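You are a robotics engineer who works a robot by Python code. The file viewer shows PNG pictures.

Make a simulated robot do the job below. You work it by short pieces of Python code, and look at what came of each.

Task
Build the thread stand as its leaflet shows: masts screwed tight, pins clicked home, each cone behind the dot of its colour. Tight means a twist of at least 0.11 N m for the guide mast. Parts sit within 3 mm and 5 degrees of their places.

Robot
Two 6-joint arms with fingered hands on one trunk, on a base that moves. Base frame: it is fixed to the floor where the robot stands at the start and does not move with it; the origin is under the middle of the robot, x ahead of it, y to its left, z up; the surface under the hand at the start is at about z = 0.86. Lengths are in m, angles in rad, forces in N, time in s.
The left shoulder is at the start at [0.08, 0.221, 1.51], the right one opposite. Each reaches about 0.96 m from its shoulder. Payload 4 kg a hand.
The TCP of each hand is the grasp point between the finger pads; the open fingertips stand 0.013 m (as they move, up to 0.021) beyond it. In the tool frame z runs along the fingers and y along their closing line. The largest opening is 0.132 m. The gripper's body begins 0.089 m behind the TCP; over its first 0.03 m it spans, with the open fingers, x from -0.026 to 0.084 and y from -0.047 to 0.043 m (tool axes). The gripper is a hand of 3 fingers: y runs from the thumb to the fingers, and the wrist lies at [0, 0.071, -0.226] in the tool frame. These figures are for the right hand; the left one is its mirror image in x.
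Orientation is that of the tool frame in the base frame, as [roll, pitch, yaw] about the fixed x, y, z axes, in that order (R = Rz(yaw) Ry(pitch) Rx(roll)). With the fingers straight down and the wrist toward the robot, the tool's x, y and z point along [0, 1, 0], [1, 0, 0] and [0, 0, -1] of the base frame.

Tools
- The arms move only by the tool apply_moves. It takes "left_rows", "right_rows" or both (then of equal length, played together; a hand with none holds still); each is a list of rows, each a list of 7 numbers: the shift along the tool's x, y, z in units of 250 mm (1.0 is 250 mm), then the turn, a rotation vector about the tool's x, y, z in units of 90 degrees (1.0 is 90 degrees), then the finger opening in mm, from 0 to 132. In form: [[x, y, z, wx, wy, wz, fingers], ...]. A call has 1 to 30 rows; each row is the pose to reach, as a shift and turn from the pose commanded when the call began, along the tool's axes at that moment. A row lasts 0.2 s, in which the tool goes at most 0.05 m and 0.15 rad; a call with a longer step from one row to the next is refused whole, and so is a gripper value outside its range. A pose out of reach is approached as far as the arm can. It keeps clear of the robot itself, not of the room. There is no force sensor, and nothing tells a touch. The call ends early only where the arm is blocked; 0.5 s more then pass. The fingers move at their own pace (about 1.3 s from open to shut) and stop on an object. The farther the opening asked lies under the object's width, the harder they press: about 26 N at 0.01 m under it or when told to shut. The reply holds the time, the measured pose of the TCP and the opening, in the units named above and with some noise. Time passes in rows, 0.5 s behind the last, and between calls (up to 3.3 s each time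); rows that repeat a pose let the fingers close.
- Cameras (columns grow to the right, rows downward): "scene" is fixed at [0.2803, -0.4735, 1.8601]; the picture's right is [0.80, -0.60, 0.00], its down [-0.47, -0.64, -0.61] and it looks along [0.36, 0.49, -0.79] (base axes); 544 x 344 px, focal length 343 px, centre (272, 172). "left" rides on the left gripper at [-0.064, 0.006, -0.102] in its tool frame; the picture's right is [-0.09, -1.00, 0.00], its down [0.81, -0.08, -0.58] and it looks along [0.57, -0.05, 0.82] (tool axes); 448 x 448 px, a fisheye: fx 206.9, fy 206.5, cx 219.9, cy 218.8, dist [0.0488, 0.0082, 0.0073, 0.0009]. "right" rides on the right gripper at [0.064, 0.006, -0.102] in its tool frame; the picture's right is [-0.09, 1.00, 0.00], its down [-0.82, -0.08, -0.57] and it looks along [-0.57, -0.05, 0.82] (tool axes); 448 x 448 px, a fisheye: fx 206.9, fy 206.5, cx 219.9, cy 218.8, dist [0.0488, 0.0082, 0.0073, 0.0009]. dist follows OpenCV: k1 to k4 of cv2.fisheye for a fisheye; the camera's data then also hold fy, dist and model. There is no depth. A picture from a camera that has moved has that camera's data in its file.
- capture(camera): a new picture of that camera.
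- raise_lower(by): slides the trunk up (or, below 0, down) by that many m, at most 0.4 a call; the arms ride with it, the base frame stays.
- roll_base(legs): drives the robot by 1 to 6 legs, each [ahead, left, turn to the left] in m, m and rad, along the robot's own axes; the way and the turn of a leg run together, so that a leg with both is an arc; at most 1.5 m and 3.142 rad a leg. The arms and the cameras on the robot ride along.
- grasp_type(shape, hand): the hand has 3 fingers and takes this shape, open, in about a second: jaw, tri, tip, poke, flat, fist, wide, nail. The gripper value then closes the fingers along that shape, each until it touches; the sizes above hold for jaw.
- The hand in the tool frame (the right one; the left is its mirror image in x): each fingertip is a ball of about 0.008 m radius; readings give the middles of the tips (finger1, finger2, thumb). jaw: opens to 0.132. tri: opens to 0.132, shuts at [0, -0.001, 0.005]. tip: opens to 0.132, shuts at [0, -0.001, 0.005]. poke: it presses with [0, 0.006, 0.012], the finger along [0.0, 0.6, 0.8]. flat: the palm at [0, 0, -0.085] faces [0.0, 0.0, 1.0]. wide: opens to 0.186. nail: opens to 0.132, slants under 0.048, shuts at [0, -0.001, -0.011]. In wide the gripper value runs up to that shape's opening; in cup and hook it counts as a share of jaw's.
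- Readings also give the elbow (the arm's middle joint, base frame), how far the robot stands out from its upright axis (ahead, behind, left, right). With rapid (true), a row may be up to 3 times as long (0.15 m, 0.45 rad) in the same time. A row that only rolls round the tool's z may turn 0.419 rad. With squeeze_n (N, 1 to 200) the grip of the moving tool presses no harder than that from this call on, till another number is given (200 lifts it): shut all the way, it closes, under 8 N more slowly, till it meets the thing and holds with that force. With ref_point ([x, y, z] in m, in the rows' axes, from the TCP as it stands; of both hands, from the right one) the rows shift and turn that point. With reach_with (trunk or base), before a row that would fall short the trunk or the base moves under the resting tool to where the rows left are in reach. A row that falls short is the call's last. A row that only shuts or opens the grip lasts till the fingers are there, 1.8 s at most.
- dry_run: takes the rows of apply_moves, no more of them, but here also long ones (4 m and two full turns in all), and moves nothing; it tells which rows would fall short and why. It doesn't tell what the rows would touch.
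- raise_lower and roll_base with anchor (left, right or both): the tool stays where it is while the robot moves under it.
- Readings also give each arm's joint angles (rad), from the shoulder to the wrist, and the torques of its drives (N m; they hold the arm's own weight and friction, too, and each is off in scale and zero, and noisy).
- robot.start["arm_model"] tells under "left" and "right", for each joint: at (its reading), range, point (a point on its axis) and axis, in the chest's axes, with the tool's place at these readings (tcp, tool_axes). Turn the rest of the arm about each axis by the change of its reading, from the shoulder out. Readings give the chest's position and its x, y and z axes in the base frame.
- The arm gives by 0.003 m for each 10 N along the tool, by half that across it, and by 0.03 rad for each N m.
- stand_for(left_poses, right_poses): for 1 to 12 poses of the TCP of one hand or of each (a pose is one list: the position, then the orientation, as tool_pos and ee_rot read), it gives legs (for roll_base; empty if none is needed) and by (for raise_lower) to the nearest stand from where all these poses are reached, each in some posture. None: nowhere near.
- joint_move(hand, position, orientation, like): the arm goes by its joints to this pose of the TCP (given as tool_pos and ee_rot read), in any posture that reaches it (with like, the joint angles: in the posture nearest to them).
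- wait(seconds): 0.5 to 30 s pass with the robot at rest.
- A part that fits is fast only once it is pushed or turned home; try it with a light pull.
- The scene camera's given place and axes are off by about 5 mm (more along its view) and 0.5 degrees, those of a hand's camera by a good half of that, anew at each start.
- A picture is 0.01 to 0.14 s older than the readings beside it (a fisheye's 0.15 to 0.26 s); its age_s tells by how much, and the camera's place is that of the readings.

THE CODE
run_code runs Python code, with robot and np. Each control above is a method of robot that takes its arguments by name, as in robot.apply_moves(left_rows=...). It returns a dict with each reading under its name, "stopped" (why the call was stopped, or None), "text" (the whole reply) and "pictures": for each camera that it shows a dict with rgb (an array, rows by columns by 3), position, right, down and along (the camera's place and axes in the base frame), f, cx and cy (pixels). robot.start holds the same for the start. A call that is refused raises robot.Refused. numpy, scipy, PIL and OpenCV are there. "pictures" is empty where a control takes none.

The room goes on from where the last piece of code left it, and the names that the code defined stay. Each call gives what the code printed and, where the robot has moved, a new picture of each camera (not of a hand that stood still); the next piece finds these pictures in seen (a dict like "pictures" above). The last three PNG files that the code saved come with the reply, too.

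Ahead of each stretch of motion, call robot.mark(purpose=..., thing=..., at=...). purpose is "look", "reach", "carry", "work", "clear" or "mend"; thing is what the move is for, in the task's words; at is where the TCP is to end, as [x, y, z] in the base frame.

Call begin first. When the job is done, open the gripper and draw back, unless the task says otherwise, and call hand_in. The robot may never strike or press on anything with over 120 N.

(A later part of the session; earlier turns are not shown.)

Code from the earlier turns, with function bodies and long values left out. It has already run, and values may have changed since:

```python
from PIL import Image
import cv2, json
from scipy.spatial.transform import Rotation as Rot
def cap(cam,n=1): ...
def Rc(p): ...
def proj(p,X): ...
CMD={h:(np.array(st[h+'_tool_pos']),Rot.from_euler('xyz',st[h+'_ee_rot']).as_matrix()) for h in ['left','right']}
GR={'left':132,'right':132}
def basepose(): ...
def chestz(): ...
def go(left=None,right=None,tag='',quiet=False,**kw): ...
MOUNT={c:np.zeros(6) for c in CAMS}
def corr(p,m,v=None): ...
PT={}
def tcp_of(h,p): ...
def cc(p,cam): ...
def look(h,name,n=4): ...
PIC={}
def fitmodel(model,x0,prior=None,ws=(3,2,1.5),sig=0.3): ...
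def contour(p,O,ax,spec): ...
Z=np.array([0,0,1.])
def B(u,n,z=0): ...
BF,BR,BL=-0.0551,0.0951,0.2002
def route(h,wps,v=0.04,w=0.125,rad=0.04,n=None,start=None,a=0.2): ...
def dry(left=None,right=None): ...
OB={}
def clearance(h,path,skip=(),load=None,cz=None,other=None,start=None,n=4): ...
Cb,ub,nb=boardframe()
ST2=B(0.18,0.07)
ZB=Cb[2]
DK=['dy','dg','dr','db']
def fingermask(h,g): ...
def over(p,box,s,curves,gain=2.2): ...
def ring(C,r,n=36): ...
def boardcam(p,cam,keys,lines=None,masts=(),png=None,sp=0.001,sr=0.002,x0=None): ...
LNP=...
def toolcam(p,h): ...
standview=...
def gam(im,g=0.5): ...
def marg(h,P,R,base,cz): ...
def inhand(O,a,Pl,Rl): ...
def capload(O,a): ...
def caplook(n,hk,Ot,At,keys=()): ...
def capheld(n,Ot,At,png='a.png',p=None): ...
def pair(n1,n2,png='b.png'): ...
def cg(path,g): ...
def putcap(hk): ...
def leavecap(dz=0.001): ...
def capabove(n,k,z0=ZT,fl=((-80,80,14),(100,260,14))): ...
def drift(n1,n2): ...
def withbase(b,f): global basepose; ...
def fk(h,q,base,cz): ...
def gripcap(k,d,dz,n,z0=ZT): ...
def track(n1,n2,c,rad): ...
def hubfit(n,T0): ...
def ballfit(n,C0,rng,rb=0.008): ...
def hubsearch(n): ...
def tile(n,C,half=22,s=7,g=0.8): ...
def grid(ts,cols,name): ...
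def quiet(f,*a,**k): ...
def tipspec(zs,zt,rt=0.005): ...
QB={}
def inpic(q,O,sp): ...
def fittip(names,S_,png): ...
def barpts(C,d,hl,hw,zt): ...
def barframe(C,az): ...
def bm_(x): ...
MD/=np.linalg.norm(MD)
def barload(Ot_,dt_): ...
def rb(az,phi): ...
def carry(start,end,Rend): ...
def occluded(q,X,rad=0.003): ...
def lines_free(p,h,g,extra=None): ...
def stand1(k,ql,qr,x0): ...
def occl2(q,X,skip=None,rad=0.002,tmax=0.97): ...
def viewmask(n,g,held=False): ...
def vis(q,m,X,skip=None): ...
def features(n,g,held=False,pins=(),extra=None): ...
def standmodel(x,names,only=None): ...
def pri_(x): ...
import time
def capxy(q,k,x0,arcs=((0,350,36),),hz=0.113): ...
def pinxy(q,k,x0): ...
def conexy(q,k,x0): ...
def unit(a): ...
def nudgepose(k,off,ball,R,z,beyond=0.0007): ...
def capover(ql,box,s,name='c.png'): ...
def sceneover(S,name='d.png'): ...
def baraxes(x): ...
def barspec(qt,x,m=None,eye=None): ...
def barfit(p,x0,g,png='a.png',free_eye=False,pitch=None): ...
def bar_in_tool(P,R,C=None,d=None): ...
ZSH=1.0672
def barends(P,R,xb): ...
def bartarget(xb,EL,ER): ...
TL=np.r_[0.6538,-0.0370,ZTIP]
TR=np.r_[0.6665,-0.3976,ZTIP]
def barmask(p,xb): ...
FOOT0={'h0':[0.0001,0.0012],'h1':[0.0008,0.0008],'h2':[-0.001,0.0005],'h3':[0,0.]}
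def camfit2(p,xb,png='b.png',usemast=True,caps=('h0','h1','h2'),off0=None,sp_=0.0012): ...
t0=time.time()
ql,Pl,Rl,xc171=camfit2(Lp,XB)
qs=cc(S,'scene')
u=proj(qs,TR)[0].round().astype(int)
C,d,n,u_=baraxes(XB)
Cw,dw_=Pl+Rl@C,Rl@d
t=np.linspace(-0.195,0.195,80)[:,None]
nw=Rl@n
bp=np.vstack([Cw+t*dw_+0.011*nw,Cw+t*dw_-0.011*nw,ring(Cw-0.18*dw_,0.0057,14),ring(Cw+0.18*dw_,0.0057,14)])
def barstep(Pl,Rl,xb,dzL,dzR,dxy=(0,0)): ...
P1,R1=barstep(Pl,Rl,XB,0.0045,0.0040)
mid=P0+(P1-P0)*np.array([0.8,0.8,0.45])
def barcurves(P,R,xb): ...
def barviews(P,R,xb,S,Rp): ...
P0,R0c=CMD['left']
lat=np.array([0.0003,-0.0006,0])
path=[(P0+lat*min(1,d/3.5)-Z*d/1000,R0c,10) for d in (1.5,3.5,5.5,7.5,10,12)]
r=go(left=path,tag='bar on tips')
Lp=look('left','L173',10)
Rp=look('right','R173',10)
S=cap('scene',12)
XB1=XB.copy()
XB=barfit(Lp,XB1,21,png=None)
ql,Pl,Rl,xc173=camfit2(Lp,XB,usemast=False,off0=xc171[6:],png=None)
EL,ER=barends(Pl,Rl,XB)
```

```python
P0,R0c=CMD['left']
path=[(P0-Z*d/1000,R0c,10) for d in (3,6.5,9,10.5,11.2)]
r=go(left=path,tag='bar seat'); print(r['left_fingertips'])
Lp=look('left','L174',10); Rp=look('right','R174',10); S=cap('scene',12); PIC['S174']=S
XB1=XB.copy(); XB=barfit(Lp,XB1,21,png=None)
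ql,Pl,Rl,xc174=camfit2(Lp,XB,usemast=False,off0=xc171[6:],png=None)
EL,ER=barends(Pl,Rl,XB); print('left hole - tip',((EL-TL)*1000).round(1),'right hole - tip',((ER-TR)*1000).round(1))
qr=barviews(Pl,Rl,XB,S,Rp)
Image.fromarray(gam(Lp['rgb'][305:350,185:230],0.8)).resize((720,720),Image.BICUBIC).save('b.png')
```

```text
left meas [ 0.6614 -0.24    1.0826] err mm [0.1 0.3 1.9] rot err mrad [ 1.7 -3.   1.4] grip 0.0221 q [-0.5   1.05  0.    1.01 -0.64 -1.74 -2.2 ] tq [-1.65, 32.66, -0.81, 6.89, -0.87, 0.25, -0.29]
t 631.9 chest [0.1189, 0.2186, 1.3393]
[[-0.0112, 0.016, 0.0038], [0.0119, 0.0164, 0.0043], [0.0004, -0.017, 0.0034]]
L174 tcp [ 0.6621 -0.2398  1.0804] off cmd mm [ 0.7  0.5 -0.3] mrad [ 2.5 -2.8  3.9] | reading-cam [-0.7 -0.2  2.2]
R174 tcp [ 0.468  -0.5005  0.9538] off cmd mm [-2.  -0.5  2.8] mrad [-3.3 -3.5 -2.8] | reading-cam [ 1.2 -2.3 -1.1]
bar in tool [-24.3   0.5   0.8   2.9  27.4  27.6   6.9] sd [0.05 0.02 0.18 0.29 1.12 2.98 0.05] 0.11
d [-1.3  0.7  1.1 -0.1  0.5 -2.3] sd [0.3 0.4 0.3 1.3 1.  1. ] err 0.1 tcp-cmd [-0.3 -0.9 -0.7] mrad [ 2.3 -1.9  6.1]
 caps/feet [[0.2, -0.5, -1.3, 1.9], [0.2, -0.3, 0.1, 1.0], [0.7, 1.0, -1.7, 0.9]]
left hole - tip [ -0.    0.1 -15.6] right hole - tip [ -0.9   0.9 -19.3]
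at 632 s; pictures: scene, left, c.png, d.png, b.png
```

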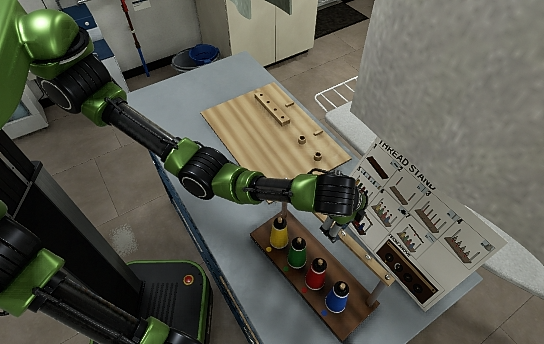

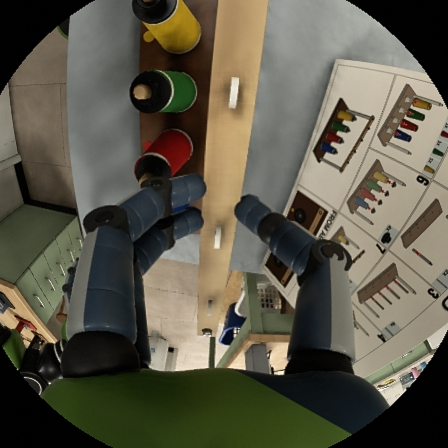

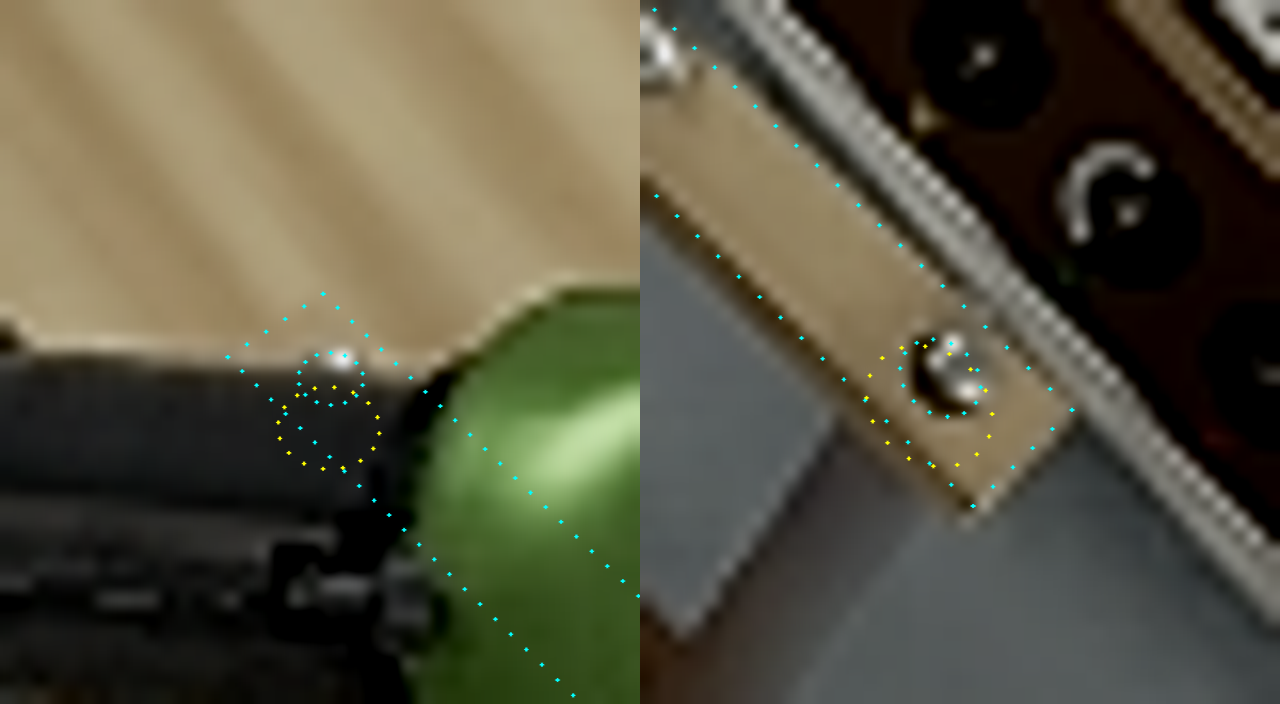

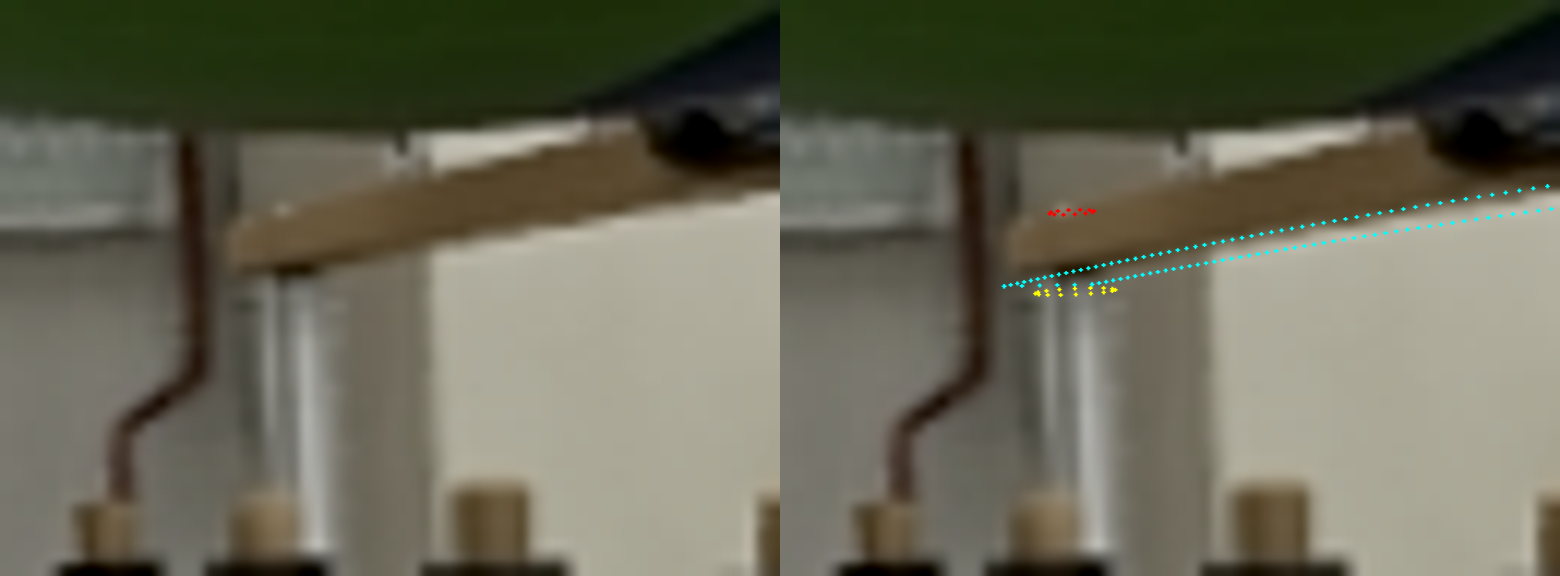

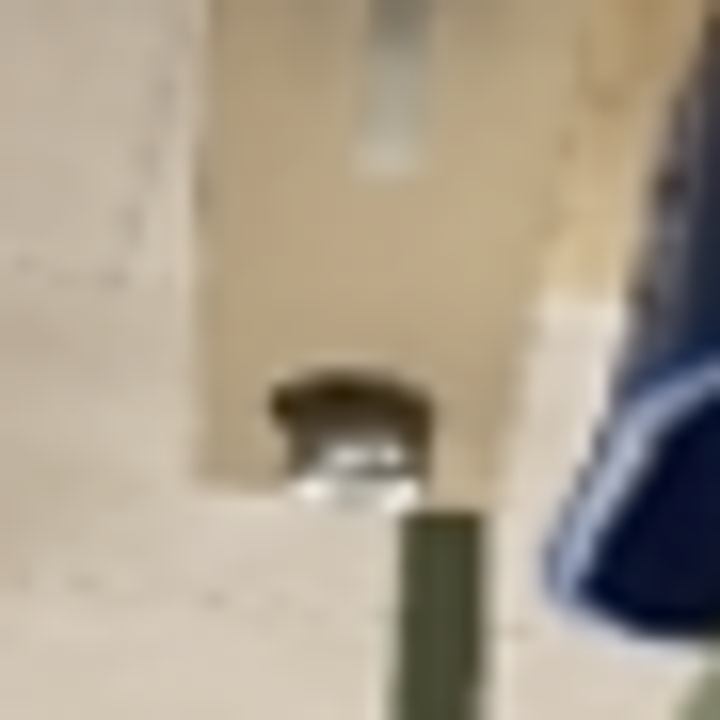

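```python
del OB['bar']
OB['baron']=[(*(TR+(TL-TR)*s)[:2],0.011,ZSH,ZSH+0.012) for s in np.linspace(-0.03,1.03,50)]+[(*((TL+TR)/2+MD*e)[:2],0.007,ZSH,ZSH+0.027) for e in(-.12,-.04,.04,.12)]
P0,R0c=CMD['left']; bs,cz_=basepose(),chestz()
rel=[(P0+Z*0.0005,R0c,17),(P0+Z*0.0008,R0c,23),(P0+Z*0.001,R0c,30),(P0+Z*0.002,R0c,38)]
up_=[(P0+Z*0.012,R0c,44),(P0+Z*0.028,R0c,48),(P0+Z*0.045,R0c,52)]
for X,az,phi in [((0.52,-0.15,1.14),80,15),((0.52,-0.15,1.14),80,25),((0.49,-0.10,1.13),80,25),((0.49,-0.10,1.13),70,30),((0.48,-0.05,1.12),80,30),((0.48,-0.05,1.12),70,35),((0.47,0.0,1.10),80,30),((0.47,-0.12,1.10),60,15)]:
    m_,q_=marg('left',np.array(X),rb(az,phi),bs,cz_); print(X,az,phi,round(m_),q_.round(2))
```

```text
(0.52, -0.15, 1.14) 80 15 22 [-0.76  0.7   0.    1.85 -0.95 -1.9  -2.56]
(0.52, -0.15, 1.14) 80 25 48 [-0.82  0.63  0.    1.89 -1.09 -1.76 -2.54]
(0.49, -0.1, 1.13) 80 25 36 [-0.88  0.52  0.    2.08 -1.15 -1.83 -2.59]
(0.49, -0.1, 1.13) 70 30 65 [-0.89  0.43  0.    2.18 -1.06 -1.68 -2.65]
(0.48, -0.05, 1.12) 80 30 44 [-0.94  0.37  0.    2.25 -1.24 -1.78 -2.61]
(0.48, -0.05, 1.12) 70 35 44 [-0.95  0.27  0.    2.34 -1.15 -1.63 -2.65]
(0.47, 0.0, 1.1) 80 30 35 [-0.97  0.23  0.    2.39 -1.27 -1.8  -2.61]
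(0.47, -0.12, 1.1) 60 15 39 [-0.81  0.48  0.    2.12 -0.74 -1.81 -2.71]
at 632 s; pictures: none, as the robot has not moved
```

```python
PF,RF_=np.array([0.475,-0.10,1.135]),rb(70,30)
back=route('left',[((0.62,-0.225,1.142),rb(88,6),60),((0.545,-0.16,1.145),rb(78,20),75),(PF,RF_,90)],v=0.04,rad=0.03,start=up_[-1],a=0.4)
clearance('left',up_[1:]+back,start=up_[0],n=5); print([round(marg('left',p[0],p[1],bs,cz_)[0]) for p in up_+back]); ok_=dry(left=rel+up_+back)
robot.mark(purpose='clear',thing='guide bar',at=list(map(float,PF)))
r=go(left=rel+up_,tag='bar release')
Lp=look('left','L175',10); Rp=look('right','R175',10); S=cap('scene',12); PIC['S175']=S
Image.fromarray(gam(Lp['rgb'][0:360,100:300],0.8)).resize((700,1260),Image.BICUBIC).save('b.png')
Pn_,Rn_=bartarget(XB,np.r_[TL[:2],ZSH],np.r_[TR[:2],ZSH]); qr=barviews(Pn_,Rn_,XB,S,Rp)
```

```text
left gaps mm [('baron', 16, 0), ('p1', 75, 0), ('capon2', 85, 0), ('p2', 88, 0), ('capon1', 96, 0)]
[49, 49, 49, 44, 40, 37, 38, 43, 48, 53, 58, 60]
left rows 16 bad 0 max step [0.0378 0.1121]
['every row is in reach']
left meas [ 0.6627 -0.2398  1.1252] err mm [ 1.4  0.5 -0.5] rot err mrad [ 3.7 -3.9  2.4] grip 0.0511 q [-0.5   1.11  0.    1.01 -0.65 -1.79 -2.24] tq [-0.94, 34.1, -0.98, 5.89, -0.79, 0.16, -0.27]
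t 634.3 chest [0.1188, 0.2187, 1.3393]
L175 tcp [ 0.6627 -0.2412  1.1237] off cmd mm [ 1.4 -0.8 -2. ] mrad [ 2.  -2.3  3.9] | reading-cam [-0.   1.4  1.5]
R175 tcp [ 0.4679 -0.5004  0.9538] off cmd mm [-2.1 -0.4  2.8] mrad [-3.3 -3.6 -2.8] | reading-cam [ 1.2 -2.3 -1.1]
at 634 s; pictures: scene, left, b.png, c.png, d.png
```

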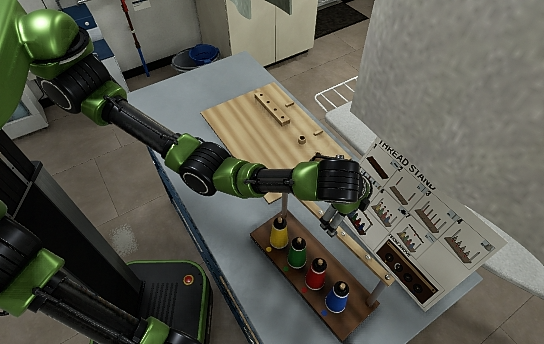

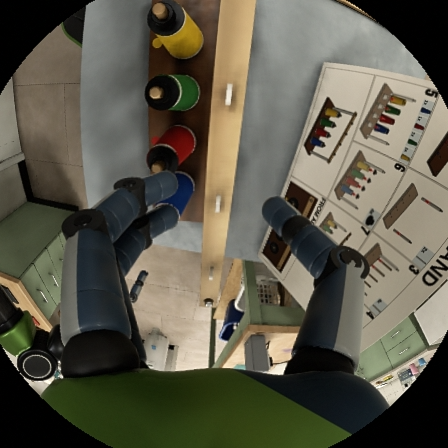

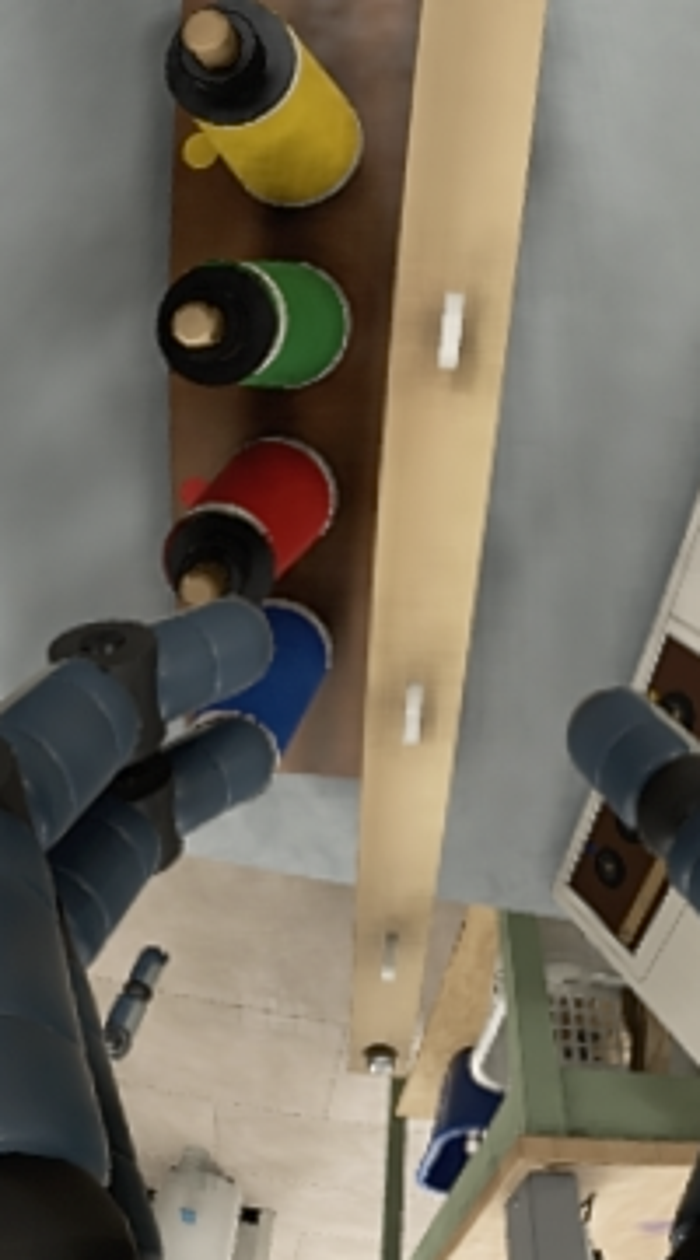

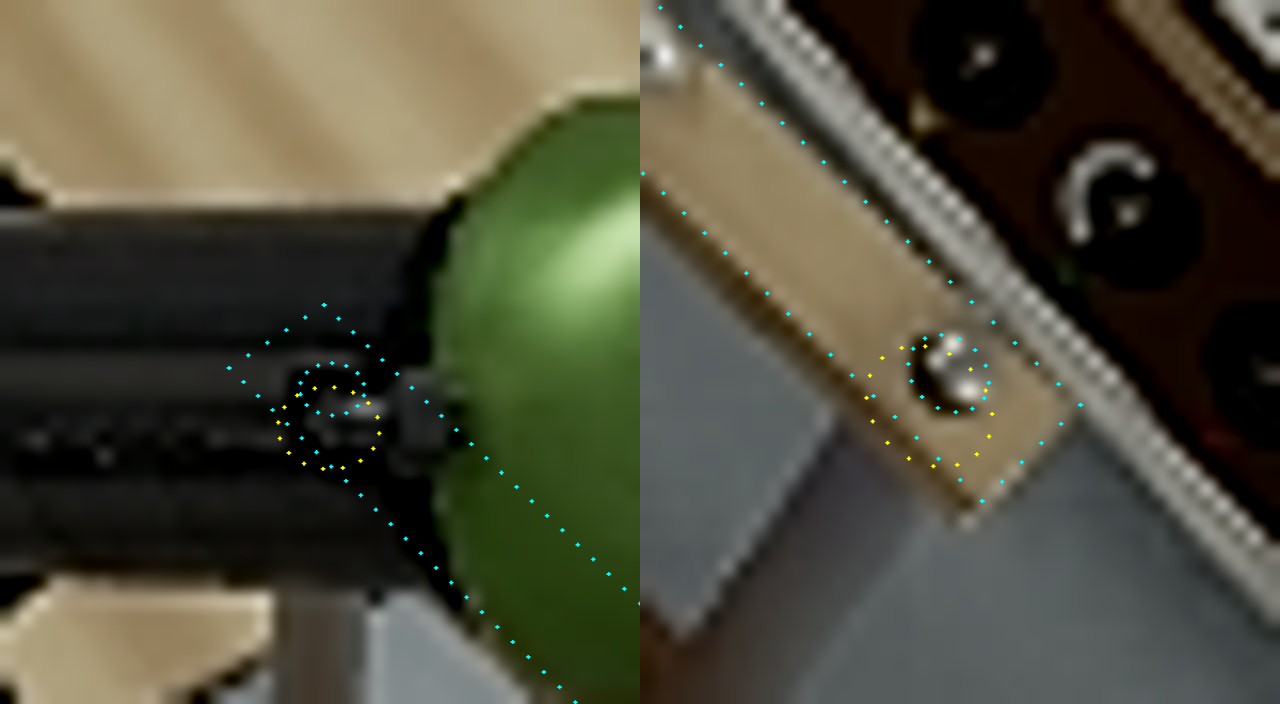

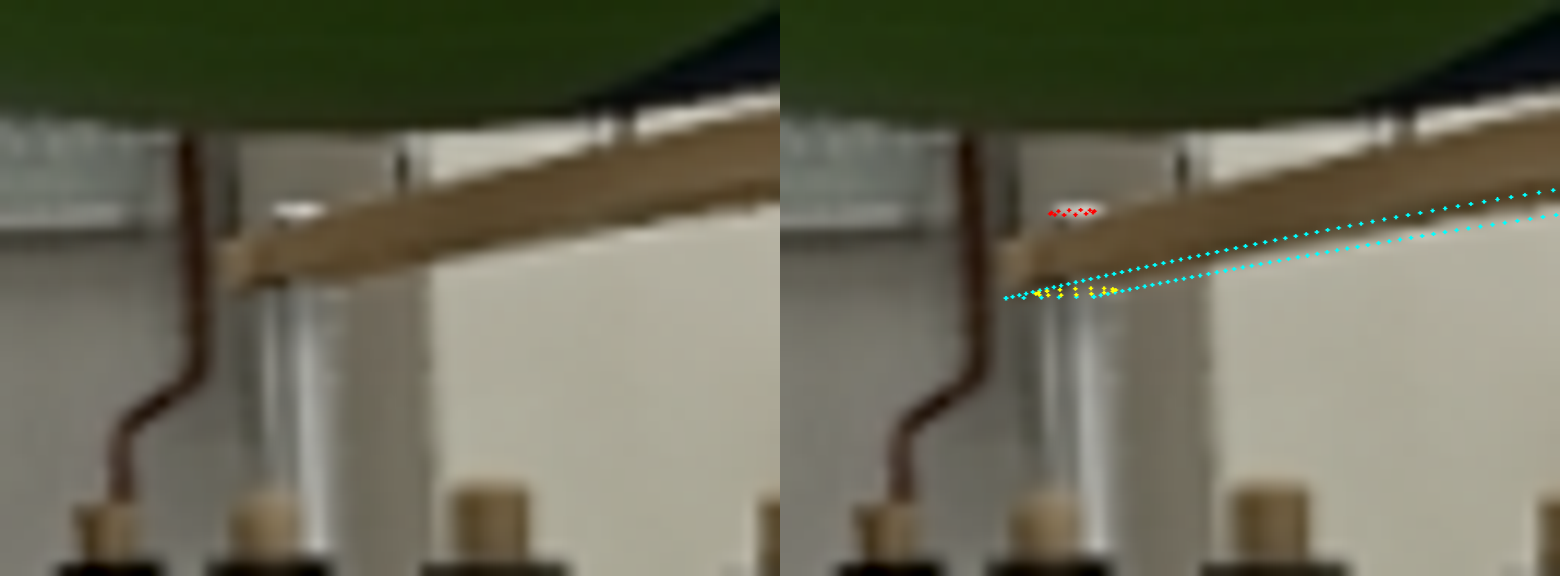

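```python
r=go(left=back,tag='draw back')
Lp=look('left','L176',10); Rp=look('right','R176',10); S=cap('scene',12); PIC['S176']=S
qr=barviews(Pn_,Rn_,XB,S,Rp); standview(qr); sceneover(S,'a.png')
Image.fromarray(gam(S['rgb'][160:344,235:420],0.8)).resize((1110,1104),Image.BICUBIC).save('e.png')
```

```text
left meas [ 0.475  -0.0983  1.1346] err mm [ 0.   1.7 -0.4] rot err mrad [ 2.2  0.3 -0.1] grip 0.0889 q [-0.94  0.43  0.    2.2  -1.11 -1.72 -2.66] tq [-1.4, 19.17, -0.83, 4.69, -0.86, 0.73, -0.25]
t 636.5 chest [0.1182, 0.2202, 1.3402]
L176 tcp [ 0.4762 -0.0978  1.1342] off cmd mm [ 1.2  2.2 -0.8] mrad [ 1.3 -1.8  2.1] | reading-cam [-1.2 -0.5  0.4]
R176 tcp [ 0.4678 -0.5002  0.954 ] off cmd mm [-2.2 -0.2  3. ] mrad [-3.3 -3.6 -2.8] | reading-cam [ 1.2 -2.3 -1. ]
at 636 s; pictures: scene, left, b.png, a.png, e.png
```

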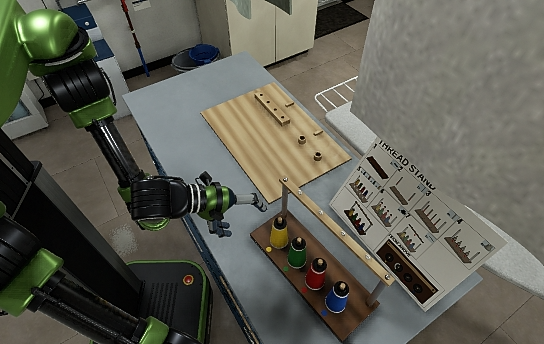

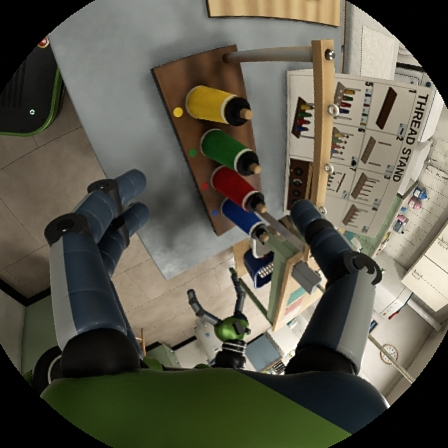

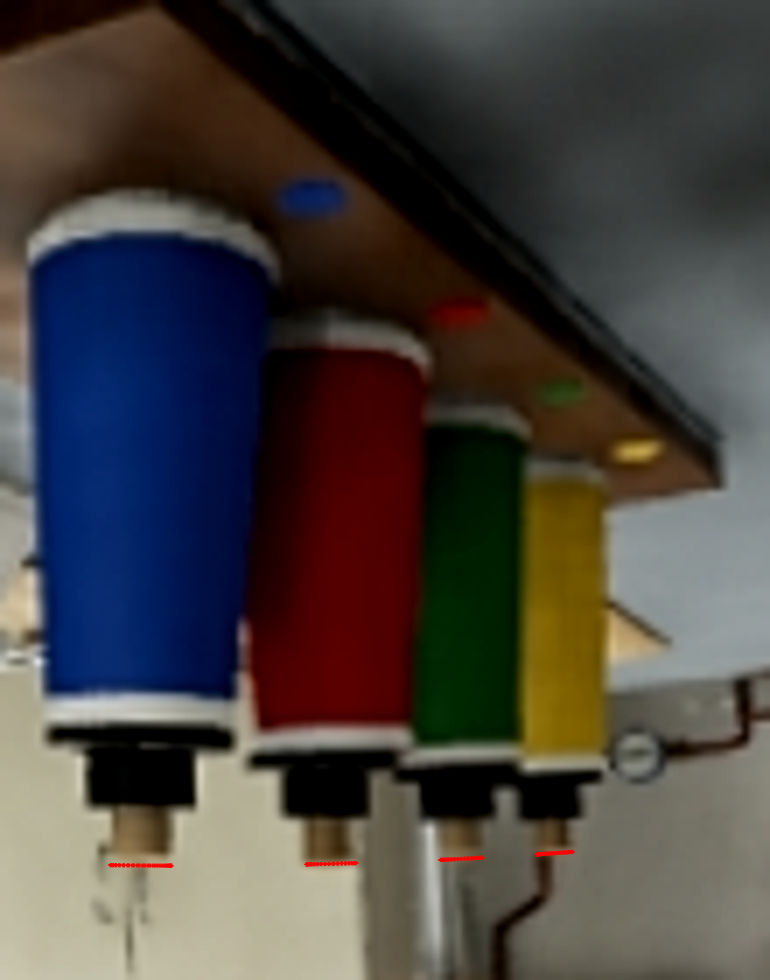

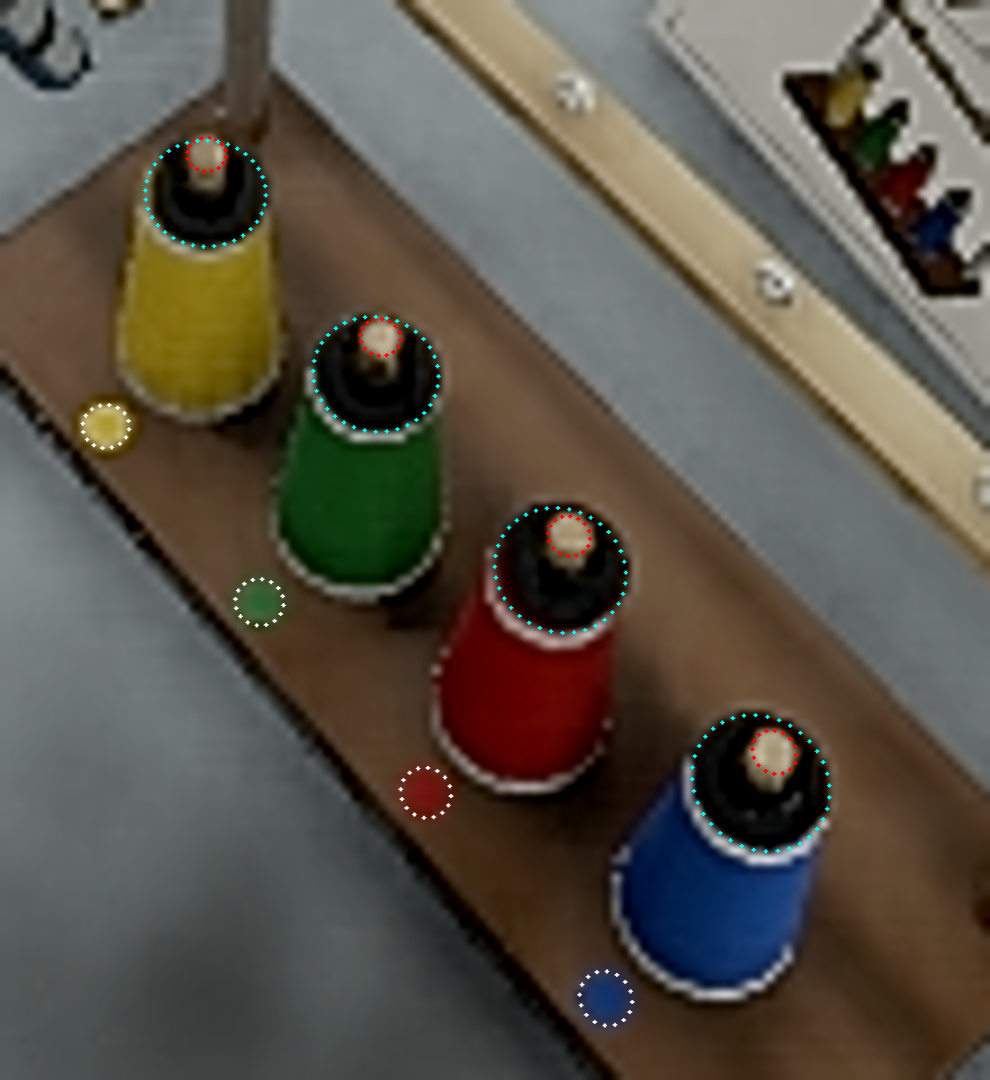

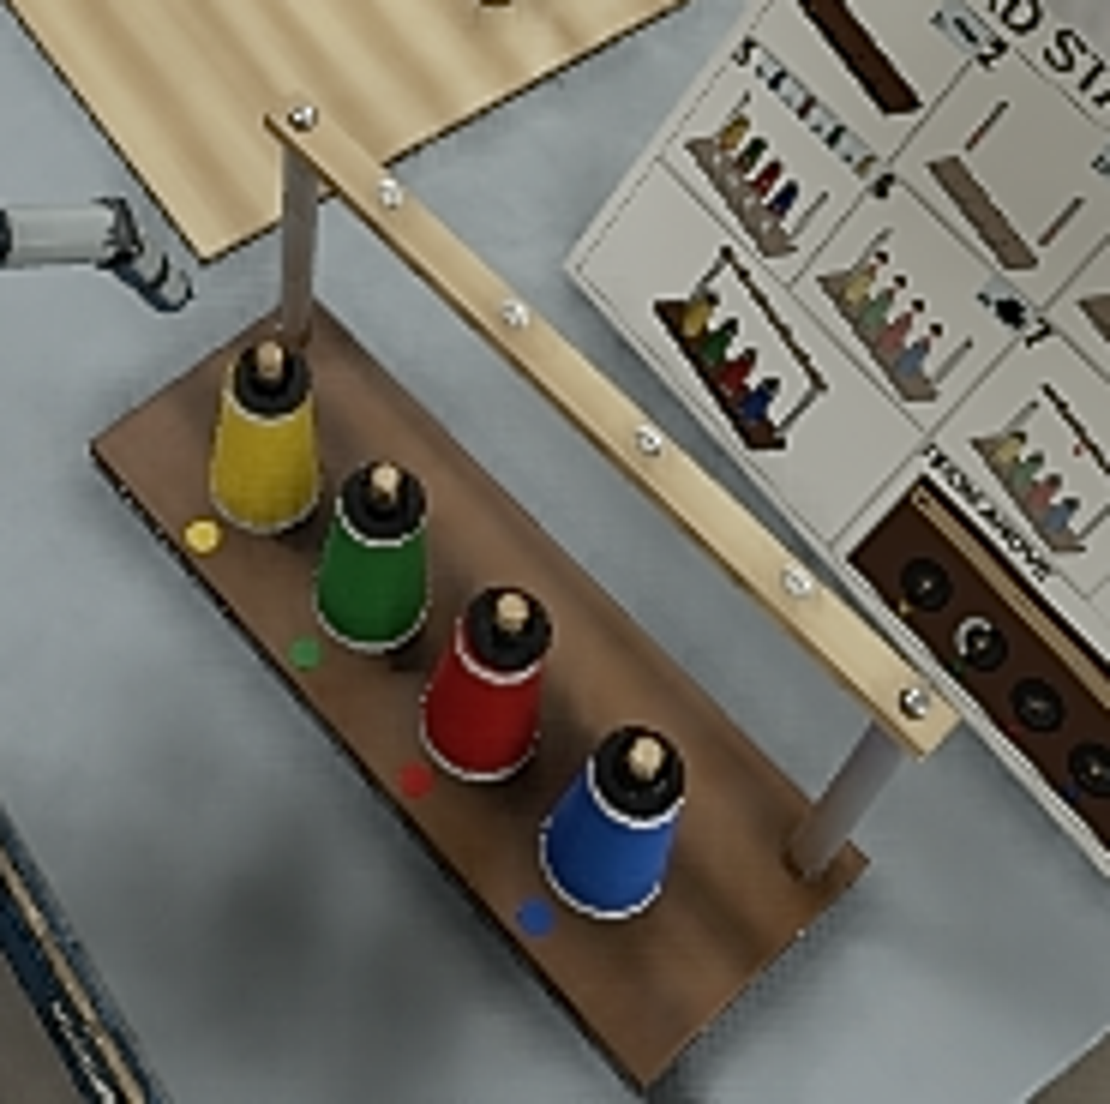

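```python
F_=features('L176',89); ql,Pl,Rl=boardcam(Lp,'left',F_['dots'],F_['lines']); QB['L176']=ql
Cn=np.r_[(TL[:2]+TR[:2])/2,ZSH+0.012]; nn=np.cross(Z,MD)
def bmod(x):
    def pt(t,s,h): return Cn+t*MD+s*0.0109*nn+Z*(h+x[0]*(0.5+t/0.36)+x[1]*(0.5-t/0.36))
    ts=[0.172,0.155,0.14,0.095,0.075,0.06,0.015,0.0,-0.015]
    o=[(ql,Cn,Z,[('l',pt(t,1,h),pt(t+0.012,1,h),4) for t in ts for h in(0,-0.012)]+[('l',pt(t,-1,0),pt(t+0.012,-1,0),4) for t in (0.15,0.09,0.07,0.0)])]
    qs=cc(S,'scene'); o.append((qs,Cn,Z,[('l',pt(t,s,h),pt(t+0.02,s,h),4) for t in(-0.17,-0.1,-0.08,-0.01,0.07) for s,h in((1,-0.012),(-1,0))])); return o
x,sd,e=fitmodel(bmod,[0,0.],ws=(2,1.5,1.2)); print('bar over its seat, left / right mm',(x*1000).round(1),(sd*1000).round(1),e)
top,bot,holes=barcurves(Pn_,Rn_,XB)
a=np.array(Image.fromarray(gam(Lp['rgb'][25:135,205:355],0.75)).resize((1200,880),Image.BICUBIC)); Image.fromarray(np.rot90(a)).save('a.png')
Image.fromarray(np.vstack([robot.start['pictures']['scene']['rgb'],S['rgb']])).resize((1088,1376),Image.BICUBIC).save('b.png')
for h in('left','right'): clearance(h,[(*CMD[h],GR[h])],skip=('table',),n=3)
print(r['left_grip_width'],r['right_grip_width'])
```

```text
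d [ 0.9  1.8  2.3 -4.4  4.  -2.7] err 0.07 tcp-cmd [ 1.8 -1.3 -0.5] mrad [-5.  -1.9  3.9]
bar over its seat, left / right mm [-0.5  0.6] [0.1 0.2] 0.1626742580203012
left gaps mm [('baron', 137, 0), ('p3', 142, 0), ('other arm', 151, 0)]
right gaps mm [('board', 110, 0), ('other arm', 151, 0), ('cone3', 158, 0)]
0.0889 0.1125
at 636 s; pictures: a.png, b.png
```

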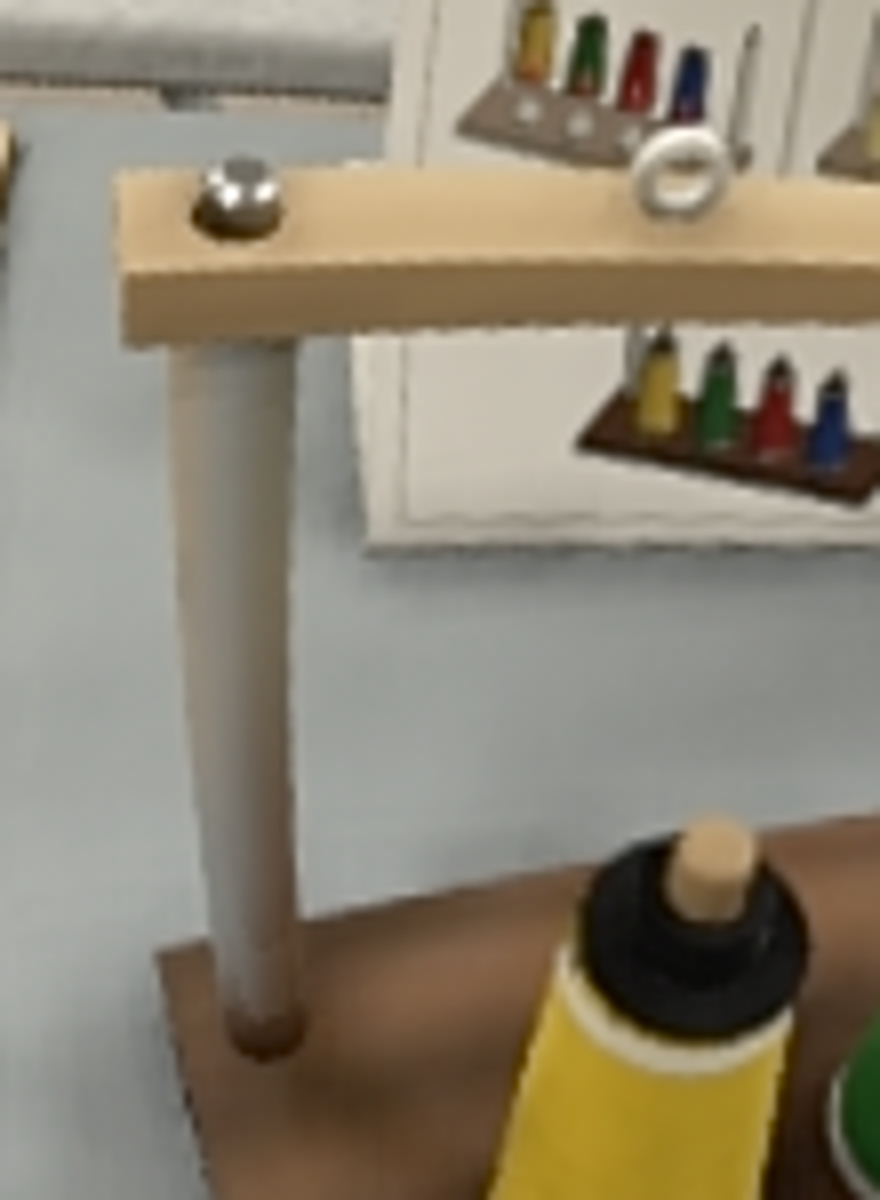

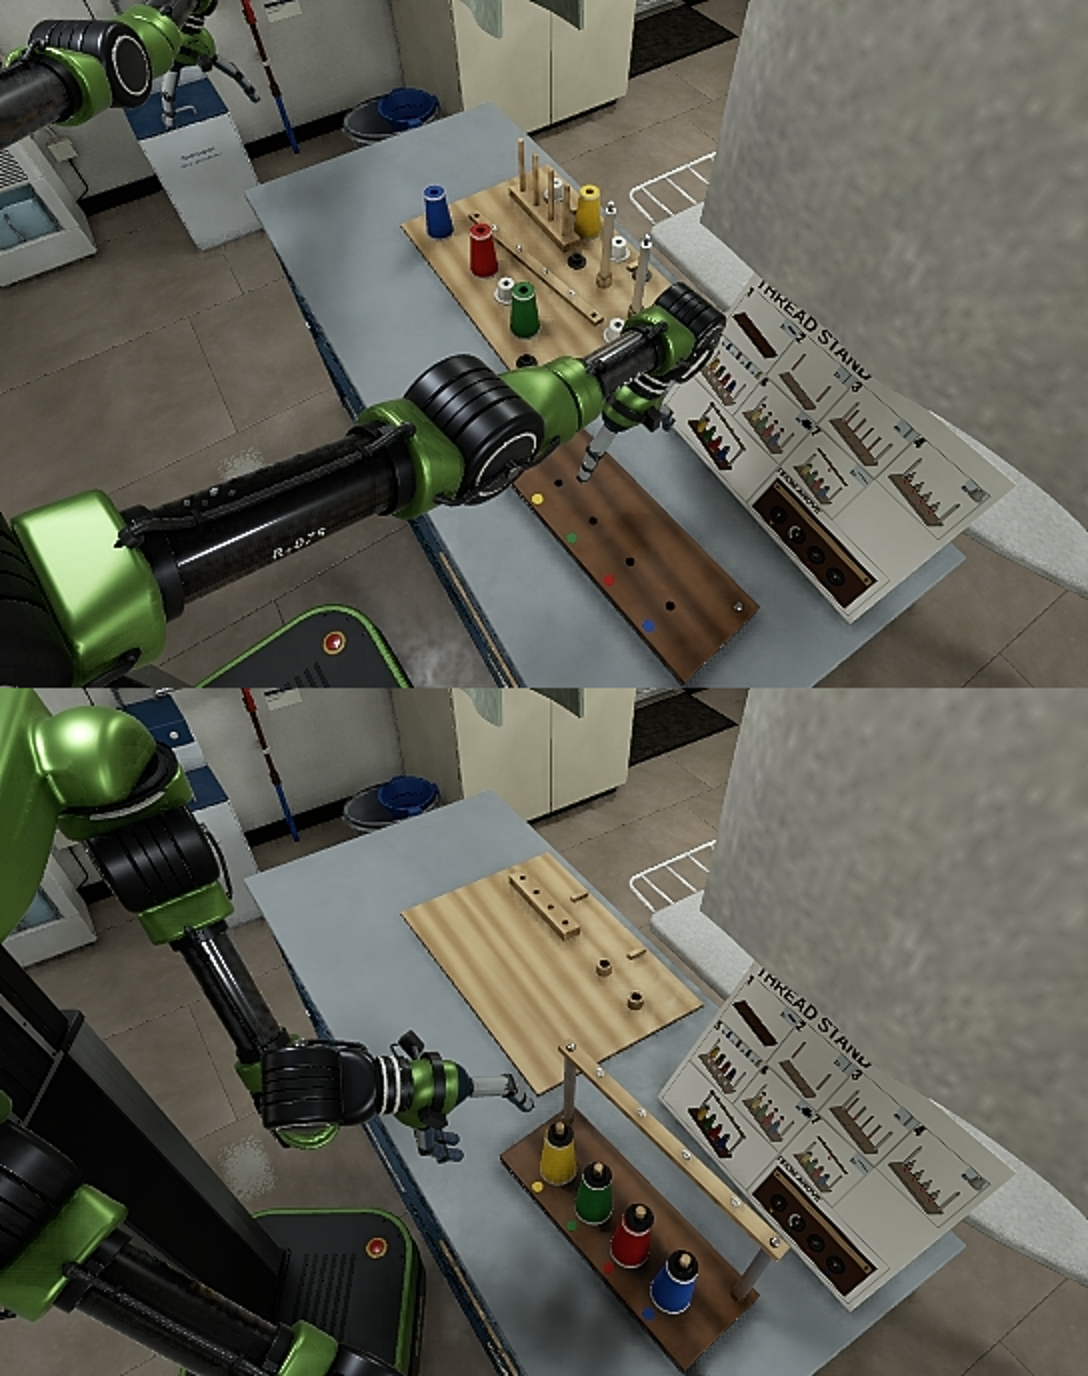

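Request:
hand_in()

```text
Handed in.
```

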